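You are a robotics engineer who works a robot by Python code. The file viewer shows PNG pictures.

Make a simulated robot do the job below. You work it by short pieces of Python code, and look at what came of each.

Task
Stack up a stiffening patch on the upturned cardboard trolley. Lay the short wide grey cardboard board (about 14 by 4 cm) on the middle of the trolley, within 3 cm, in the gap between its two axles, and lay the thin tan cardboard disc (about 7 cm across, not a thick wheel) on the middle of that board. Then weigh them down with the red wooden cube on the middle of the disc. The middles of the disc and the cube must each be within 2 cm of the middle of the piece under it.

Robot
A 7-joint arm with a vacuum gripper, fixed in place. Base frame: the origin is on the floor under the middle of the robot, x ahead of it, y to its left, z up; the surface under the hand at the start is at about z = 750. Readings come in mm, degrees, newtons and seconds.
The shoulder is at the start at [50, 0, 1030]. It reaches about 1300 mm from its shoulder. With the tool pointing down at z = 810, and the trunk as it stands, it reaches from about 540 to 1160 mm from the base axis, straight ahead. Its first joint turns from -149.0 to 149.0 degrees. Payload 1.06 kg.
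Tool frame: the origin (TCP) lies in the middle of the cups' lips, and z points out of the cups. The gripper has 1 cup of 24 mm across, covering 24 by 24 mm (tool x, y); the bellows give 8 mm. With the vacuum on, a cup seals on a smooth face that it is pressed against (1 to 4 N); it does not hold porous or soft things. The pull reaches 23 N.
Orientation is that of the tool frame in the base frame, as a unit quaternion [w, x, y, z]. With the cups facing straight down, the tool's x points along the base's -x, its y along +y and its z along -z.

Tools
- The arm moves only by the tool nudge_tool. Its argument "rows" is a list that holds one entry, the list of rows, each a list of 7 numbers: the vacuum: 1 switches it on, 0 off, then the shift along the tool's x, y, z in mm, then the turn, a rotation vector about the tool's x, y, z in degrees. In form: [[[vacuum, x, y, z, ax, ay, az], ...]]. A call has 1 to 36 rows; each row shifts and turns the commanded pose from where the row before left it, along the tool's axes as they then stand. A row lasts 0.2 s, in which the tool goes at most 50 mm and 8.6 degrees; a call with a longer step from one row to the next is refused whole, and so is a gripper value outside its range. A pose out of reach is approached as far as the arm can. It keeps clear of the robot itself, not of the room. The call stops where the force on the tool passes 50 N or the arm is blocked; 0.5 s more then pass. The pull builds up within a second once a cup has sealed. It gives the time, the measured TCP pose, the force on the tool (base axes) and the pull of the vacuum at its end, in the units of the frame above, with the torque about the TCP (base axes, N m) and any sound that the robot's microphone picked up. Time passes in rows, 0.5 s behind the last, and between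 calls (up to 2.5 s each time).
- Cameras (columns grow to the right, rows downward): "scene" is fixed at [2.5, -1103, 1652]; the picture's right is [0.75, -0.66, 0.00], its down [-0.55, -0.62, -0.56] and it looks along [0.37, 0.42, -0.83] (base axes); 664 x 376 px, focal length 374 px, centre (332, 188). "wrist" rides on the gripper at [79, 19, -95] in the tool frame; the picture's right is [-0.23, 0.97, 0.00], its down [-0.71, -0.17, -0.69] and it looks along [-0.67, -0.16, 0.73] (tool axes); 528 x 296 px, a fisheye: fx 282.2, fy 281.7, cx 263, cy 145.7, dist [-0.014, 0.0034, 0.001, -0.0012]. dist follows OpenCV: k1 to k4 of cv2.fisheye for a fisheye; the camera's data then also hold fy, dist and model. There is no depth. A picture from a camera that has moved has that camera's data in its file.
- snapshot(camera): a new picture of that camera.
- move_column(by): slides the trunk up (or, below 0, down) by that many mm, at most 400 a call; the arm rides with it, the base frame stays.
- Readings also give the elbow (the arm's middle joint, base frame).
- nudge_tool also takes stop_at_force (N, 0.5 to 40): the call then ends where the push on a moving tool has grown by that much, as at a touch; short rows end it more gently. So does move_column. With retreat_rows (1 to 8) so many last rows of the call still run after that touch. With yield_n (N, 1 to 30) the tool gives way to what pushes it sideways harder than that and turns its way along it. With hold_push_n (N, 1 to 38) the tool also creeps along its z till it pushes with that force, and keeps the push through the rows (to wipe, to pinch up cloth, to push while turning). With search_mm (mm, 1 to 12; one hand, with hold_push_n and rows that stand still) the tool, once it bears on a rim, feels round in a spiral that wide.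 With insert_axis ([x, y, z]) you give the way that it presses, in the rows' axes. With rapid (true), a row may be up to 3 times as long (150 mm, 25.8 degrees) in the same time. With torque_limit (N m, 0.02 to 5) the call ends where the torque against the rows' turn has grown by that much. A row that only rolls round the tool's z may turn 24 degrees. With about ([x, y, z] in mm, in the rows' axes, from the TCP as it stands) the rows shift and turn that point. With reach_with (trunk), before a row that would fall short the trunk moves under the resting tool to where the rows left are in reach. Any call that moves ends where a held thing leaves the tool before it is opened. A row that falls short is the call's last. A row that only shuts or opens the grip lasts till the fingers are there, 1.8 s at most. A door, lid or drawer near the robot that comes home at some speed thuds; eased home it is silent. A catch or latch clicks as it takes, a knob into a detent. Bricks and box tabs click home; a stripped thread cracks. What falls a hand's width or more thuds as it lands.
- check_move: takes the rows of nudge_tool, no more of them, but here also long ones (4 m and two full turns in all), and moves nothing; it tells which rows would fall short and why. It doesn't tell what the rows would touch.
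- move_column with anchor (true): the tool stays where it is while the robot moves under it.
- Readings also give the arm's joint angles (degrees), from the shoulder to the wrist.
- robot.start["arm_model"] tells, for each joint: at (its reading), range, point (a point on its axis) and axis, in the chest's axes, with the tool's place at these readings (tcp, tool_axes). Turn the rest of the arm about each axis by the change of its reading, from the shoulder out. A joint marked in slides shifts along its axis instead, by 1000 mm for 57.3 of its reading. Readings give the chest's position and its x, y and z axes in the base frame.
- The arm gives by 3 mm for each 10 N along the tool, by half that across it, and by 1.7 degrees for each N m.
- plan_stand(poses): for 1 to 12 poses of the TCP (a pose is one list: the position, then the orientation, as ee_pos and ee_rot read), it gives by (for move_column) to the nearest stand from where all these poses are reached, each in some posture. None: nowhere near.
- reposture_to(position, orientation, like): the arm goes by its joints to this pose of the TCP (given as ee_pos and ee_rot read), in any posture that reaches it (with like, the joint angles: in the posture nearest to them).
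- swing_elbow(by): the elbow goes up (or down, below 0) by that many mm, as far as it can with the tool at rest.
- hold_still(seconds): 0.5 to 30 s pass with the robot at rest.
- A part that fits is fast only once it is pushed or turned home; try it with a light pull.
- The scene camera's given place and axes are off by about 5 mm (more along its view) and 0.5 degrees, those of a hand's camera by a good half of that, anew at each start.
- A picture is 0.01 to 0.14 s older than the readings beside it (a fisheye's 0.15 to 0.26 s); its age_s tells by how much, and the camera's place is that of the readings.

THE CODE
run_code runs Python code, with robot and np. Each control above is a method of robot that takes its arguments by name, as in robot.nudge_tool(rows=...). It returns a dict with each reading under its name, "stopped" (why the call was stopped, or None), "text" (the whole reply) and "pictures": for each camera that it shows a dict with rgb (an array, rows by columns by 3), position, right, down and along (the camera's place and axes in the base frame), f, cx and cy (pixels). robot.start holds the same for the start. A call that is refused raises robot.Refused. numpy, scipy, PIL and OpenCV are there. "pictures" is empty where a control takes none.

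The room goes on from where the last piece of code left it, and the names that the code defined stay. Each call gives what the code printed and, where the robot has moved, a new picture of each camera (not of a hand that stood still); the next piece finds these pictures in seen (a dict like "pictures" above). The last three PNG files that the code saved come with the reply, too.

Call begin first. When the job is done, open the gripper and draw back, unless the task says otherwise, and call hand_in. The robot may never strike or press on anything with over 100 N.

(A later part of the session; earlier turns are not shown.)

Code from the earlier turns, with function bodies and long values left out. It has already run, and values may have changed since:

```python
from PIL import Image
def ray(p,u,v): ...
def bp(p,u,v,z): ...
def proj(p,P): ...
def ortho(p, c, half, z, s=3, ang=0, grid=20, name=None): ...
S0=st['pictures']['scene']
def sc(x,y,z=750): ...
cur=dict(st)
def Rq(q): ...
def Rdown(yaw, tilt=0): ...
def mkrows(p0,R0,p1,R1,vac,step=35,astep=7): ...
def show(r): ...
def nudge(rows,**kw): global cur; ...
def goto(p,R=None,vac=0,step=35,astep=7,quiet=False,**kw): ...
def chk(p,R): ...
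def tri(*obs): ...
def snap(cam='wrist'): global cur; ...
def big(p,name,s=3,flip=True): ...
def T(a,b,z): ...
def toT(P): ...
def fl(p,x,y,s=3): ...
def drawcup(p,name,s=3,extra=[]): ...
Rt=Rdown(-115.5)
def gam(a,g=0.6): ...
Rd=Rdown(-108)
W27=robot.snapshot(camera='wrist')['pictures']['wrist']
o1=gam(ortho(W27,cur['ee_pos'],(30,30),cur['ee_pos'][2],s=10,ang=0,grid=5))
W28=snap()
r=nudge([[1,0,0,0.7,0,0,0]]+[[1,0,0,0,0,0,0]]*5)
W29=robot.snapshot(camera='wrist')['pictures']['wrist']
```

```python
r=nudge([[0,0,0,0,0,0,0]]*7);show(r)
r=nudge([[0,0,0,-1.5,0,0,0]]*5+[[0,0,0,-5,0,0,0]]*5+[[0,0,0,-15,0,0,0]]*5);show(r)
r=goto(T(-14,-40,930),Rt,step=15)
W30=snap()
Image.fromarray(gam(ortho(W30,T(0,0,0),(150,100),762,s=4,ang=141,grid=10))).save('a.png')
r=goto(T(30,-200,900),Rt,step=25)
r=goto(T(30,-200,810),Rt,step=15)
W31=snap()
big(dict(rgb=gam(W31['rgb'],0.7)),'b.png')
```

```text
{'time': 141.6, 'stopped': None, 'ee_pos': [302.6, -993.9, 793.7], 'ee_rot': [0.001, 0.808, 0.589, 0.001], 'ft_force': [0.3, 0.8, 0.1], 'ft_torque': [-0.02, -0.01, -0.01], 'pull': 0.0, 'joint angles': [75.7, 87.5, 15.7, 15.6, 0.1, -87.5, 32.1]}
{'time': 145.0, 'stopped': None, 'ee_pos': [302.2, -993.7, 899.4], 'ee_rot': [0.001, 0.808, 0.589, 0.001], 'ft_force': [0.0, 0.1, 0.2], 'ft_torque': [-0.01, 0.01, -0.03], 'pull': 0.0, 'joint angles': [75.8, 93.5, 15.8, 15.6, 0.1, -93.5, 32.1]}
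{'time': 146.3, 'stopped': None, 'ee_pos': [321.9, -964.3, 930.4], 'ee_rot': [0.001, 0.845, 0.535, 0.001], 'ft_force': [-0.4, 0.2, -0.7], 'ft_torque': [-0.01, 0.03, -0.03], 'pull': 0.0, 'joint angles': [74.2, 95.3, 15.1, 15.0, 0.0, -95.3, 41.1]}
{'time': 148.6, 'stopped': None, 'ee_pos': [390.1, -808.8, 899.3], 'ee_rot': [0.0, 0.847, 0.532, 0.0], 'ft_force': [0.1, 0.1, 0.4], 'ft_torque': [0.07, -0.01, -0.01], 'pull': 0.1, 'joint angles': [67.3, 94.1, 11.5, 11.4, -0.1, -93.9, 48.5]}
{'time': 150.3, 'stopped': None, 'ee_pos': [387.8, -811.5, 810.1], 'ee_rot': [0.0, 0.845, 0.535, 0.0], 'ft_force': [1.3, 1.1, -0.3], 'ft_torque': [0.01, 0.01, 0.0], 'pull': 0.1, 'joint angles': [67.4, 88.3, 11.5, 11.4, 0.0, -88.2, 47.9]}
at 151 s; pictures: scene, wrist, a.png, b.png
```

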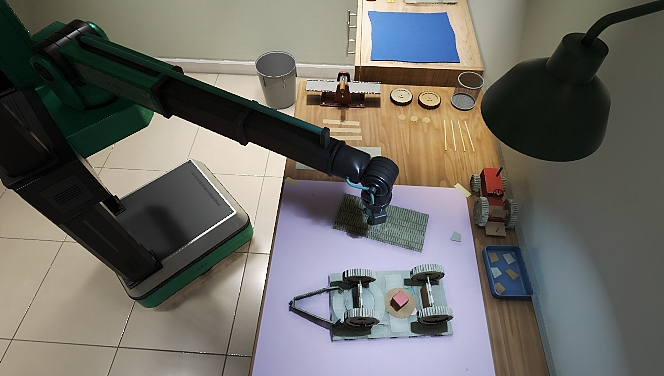

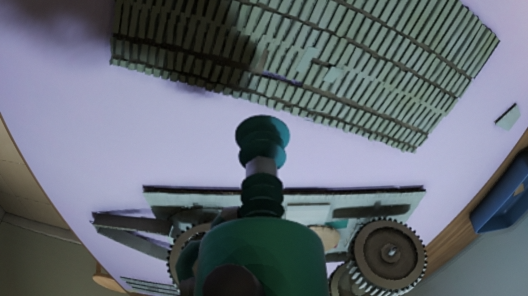

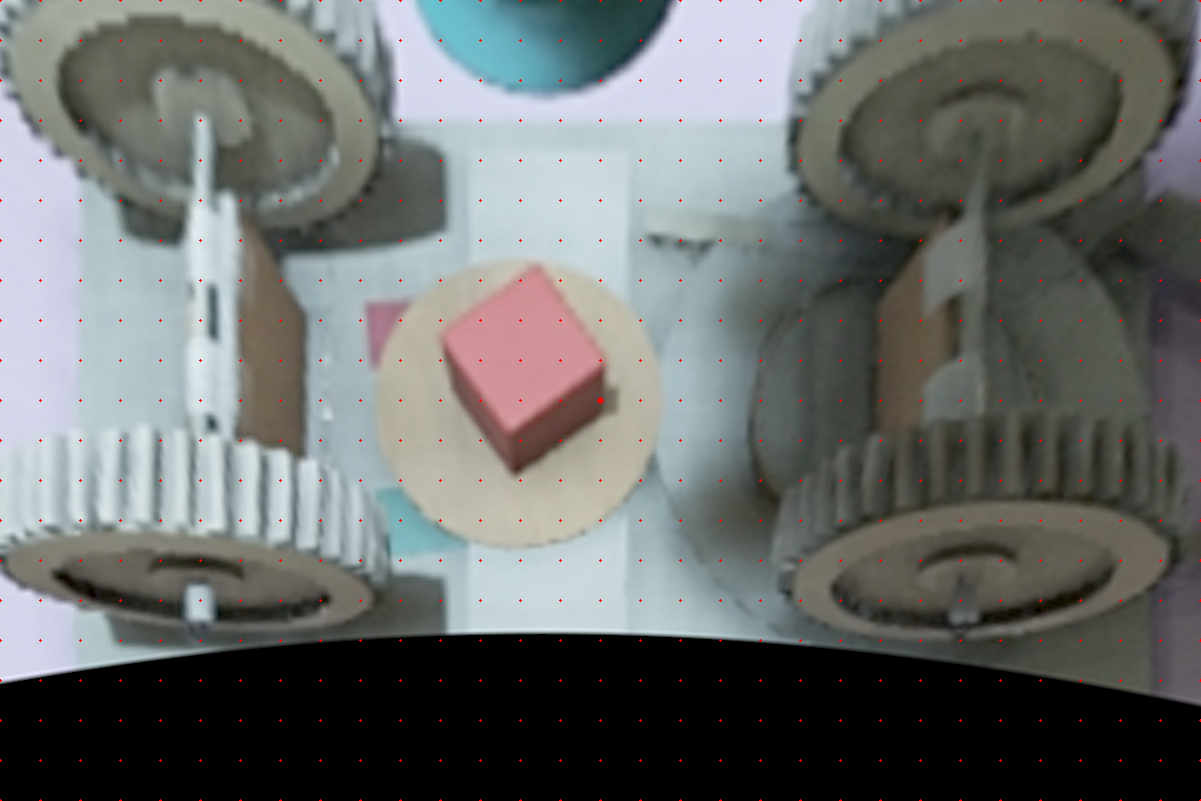

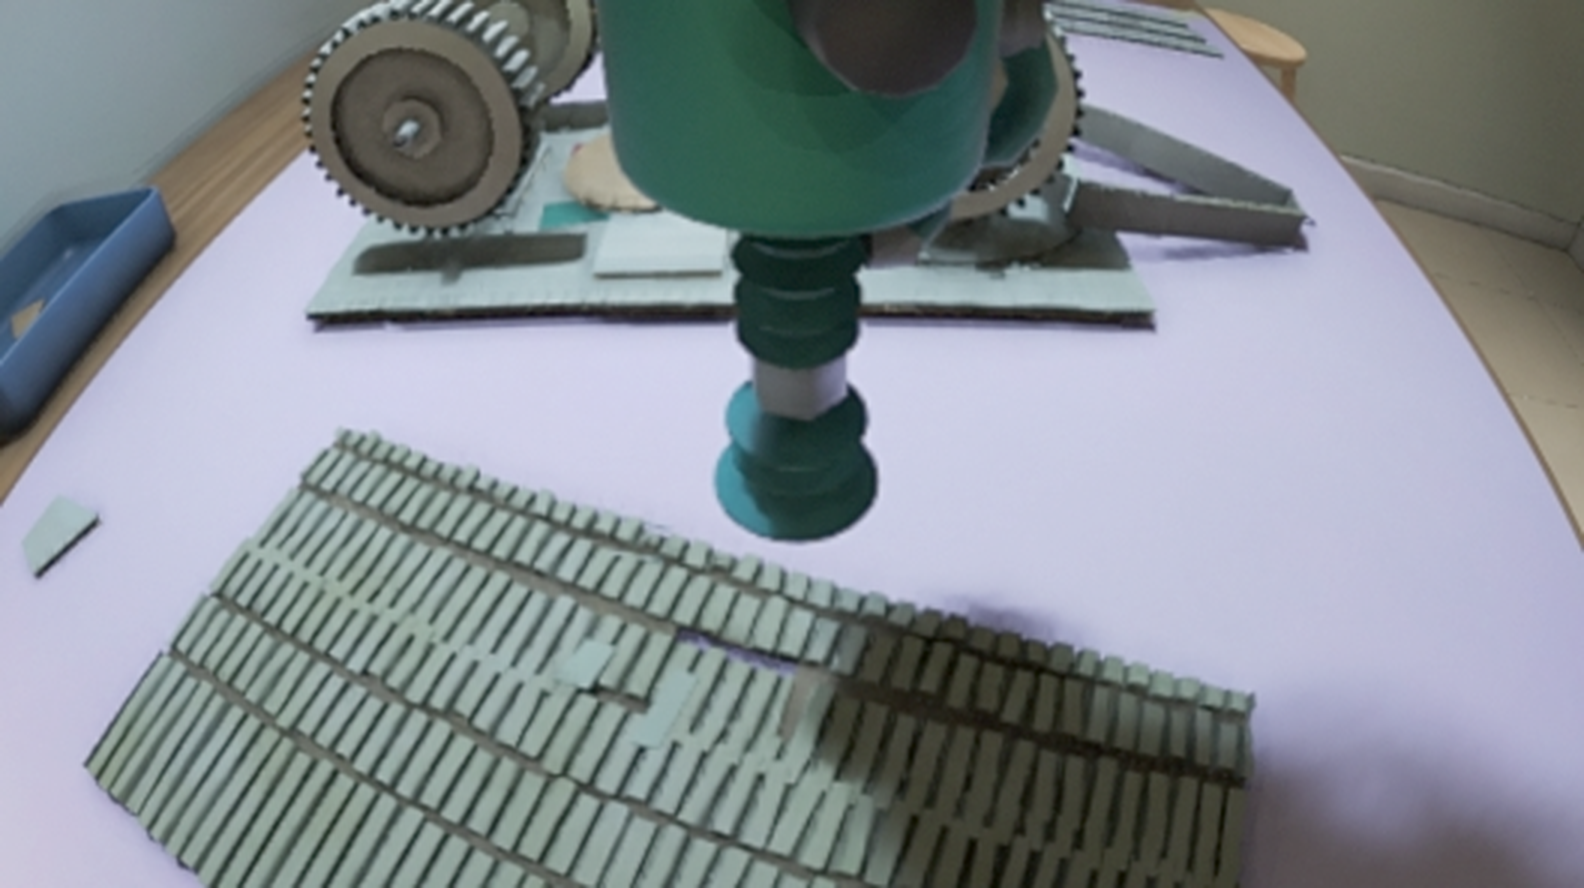

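```python
r=goto(T(50,-190,820),Rdown(-150),step=15)
W32=snap()
u,v=proj(W32,T(-15,-3,770))[0];print(u,v)
a=gam(W32['rgb'],0.7)[max(0,int(v)-60):int(v)+50,max(0,int(u)-100):int(u)+100][::-1,::-1]
Image.fromarray(a).resize((a.shape[1]*6,a.shape[0]*6),Image.LANCZOS).save('b.png')
r=goto(T(50,-190,960),Rdown(-150),step=25)
r=goto([560,-400,1020],Rdown(-60),step=35)
S9=snap('scene');show(cur)
A=np.hstack([S0['rgb'][60:376,260:540],S9['rgb'][60:376,260:540]])
Image.fromarray(A).resize((1680,948),Image.LANCZOS).save('a.png')
```

```text
{'time': 152.2, 'stopped': None, 'ee_pos': [367.5, -807.4, 820.4], 'ee_rot': [0.0, 0.967, 0.255, 0.0], 'ft_force': [1.1, 0.0, 0.0], 'ft_torque': [-0.01, 0.0, -0.01], 'pull': 0.2, 'joint angles': [68.6, 88.9, 11.1, 11.0, 0.0, -88.9, 81.7]}
425.65502849697987 193.35748903494294
{'time': 154.3, 'stopped': None, 'ee_pos': [365.3, -802.3, 959.5], 'ee_rot': [0.0, 0.966, 0.258, -0.001], 'ft_force': [0.2, 0.3, 0.6], 'ft_torque': [0.02, 0.0, 0.0], 'pull': 0.1, 'joint angles': [68.6, 98.1, 11.3, 11.1, 0.0, -98.1, 81.5]}
{'time': 157.3, 'stopped': None, 'ee_pos': [558.7, -400.9, 1020.7], 'ee_rot': [0.002, 0.5, 0.866, 0.0], 'ft_force': [0.6, 0.1, 0.0], 'ft_torque': [-0.02, -0.02, -0.01], 'pull': 0.0, 'joint angles': [38.3, 105.9, 5.6, 5.5, 0.0, -105.7, 21.8]}
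{'time': 157.8, 'stopped': None, 'ee_pos': [559.0, -400.4, 1020.7], 'ee_rot': [0.0, 0.502, 0.865, 0.0], 'ft_force': [0.3, -0.2, 0.6], 'ft_torque': [0.04, -0.06, 0.02], 'pull': 0.1, 'joint angles': [38.3, 105.9, 5.6, 5.5, 0.1, -105.8, 21.9]}
at 158 s; pictures: scene, wrist, b.png, a.png
```

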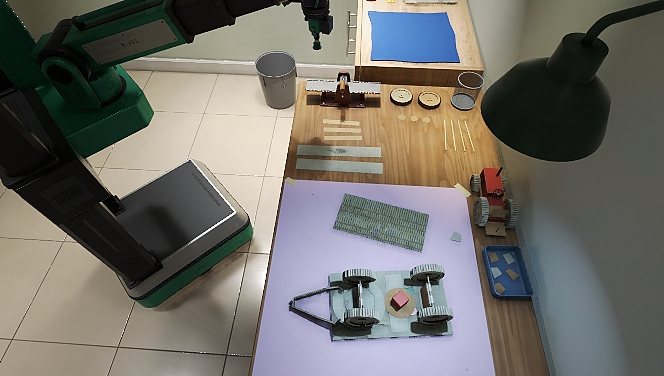

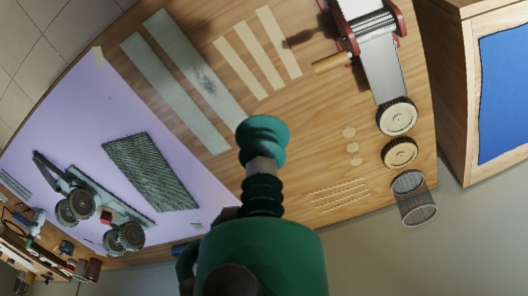

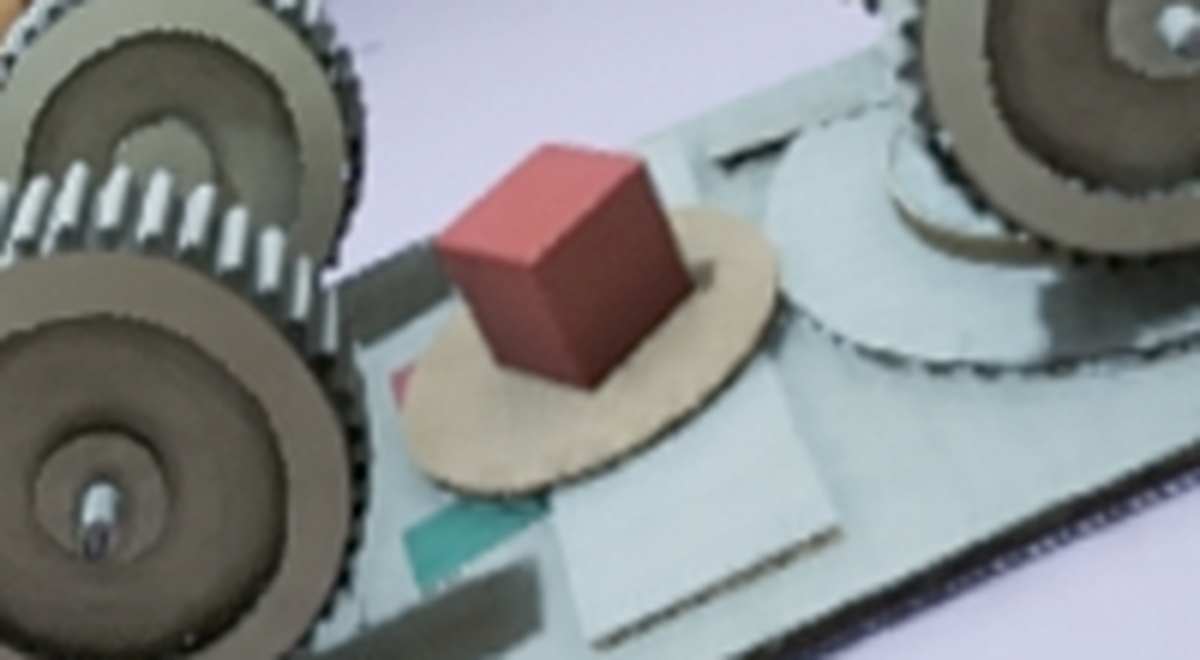

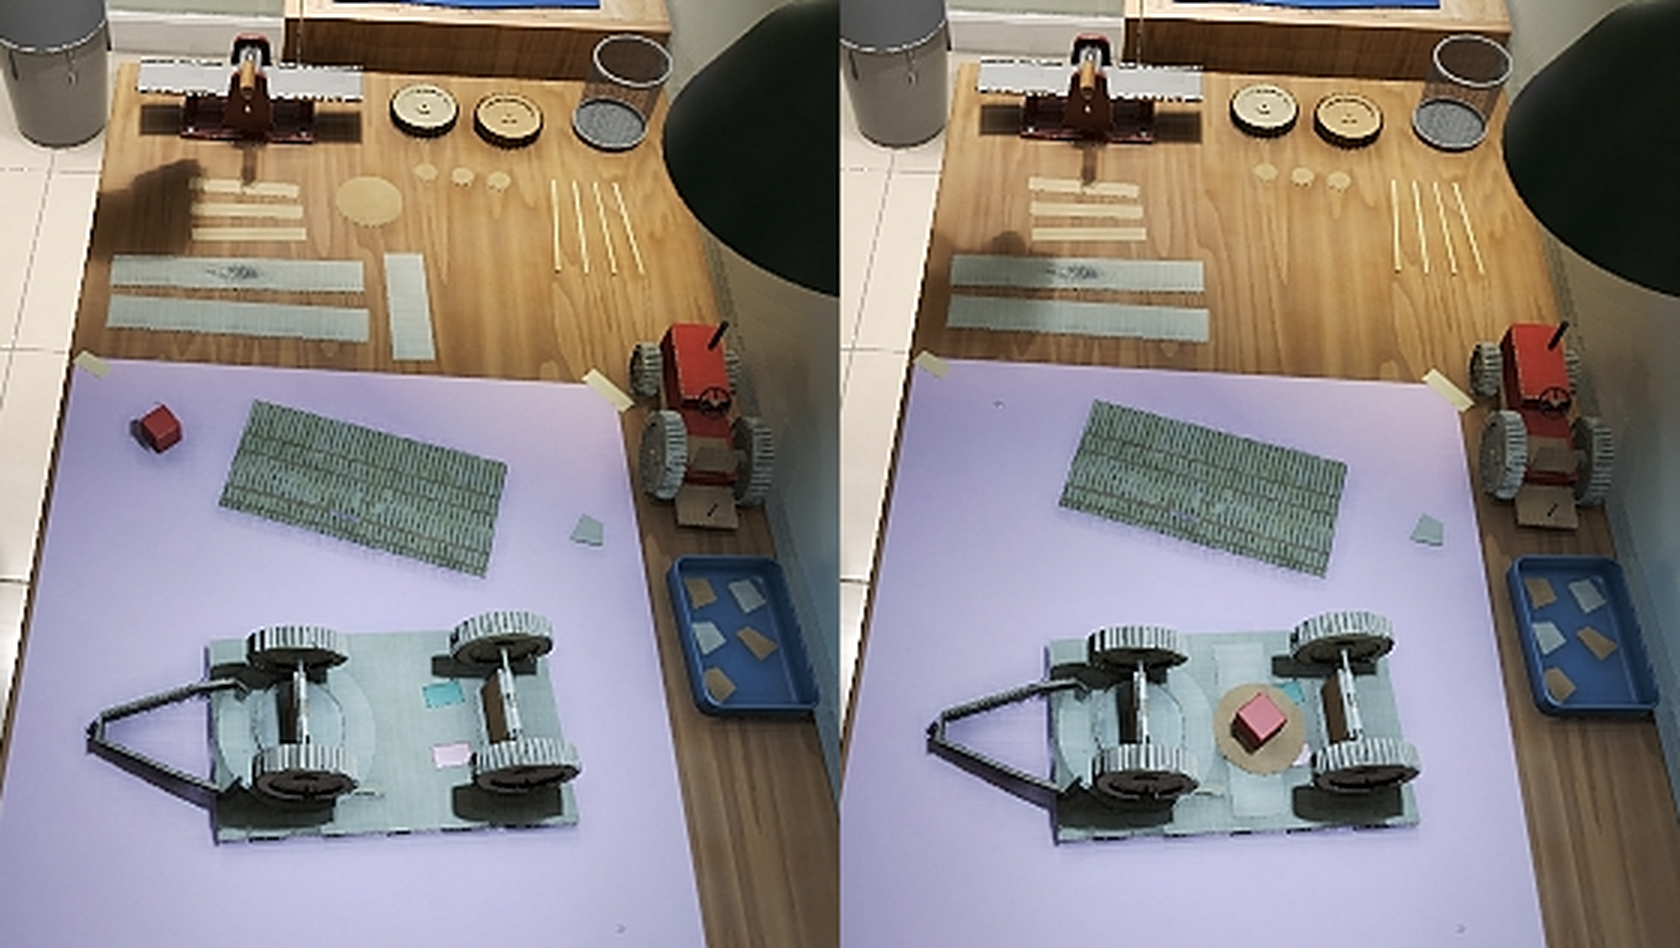

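Request:
hand_in()

```text
Handed in.
```

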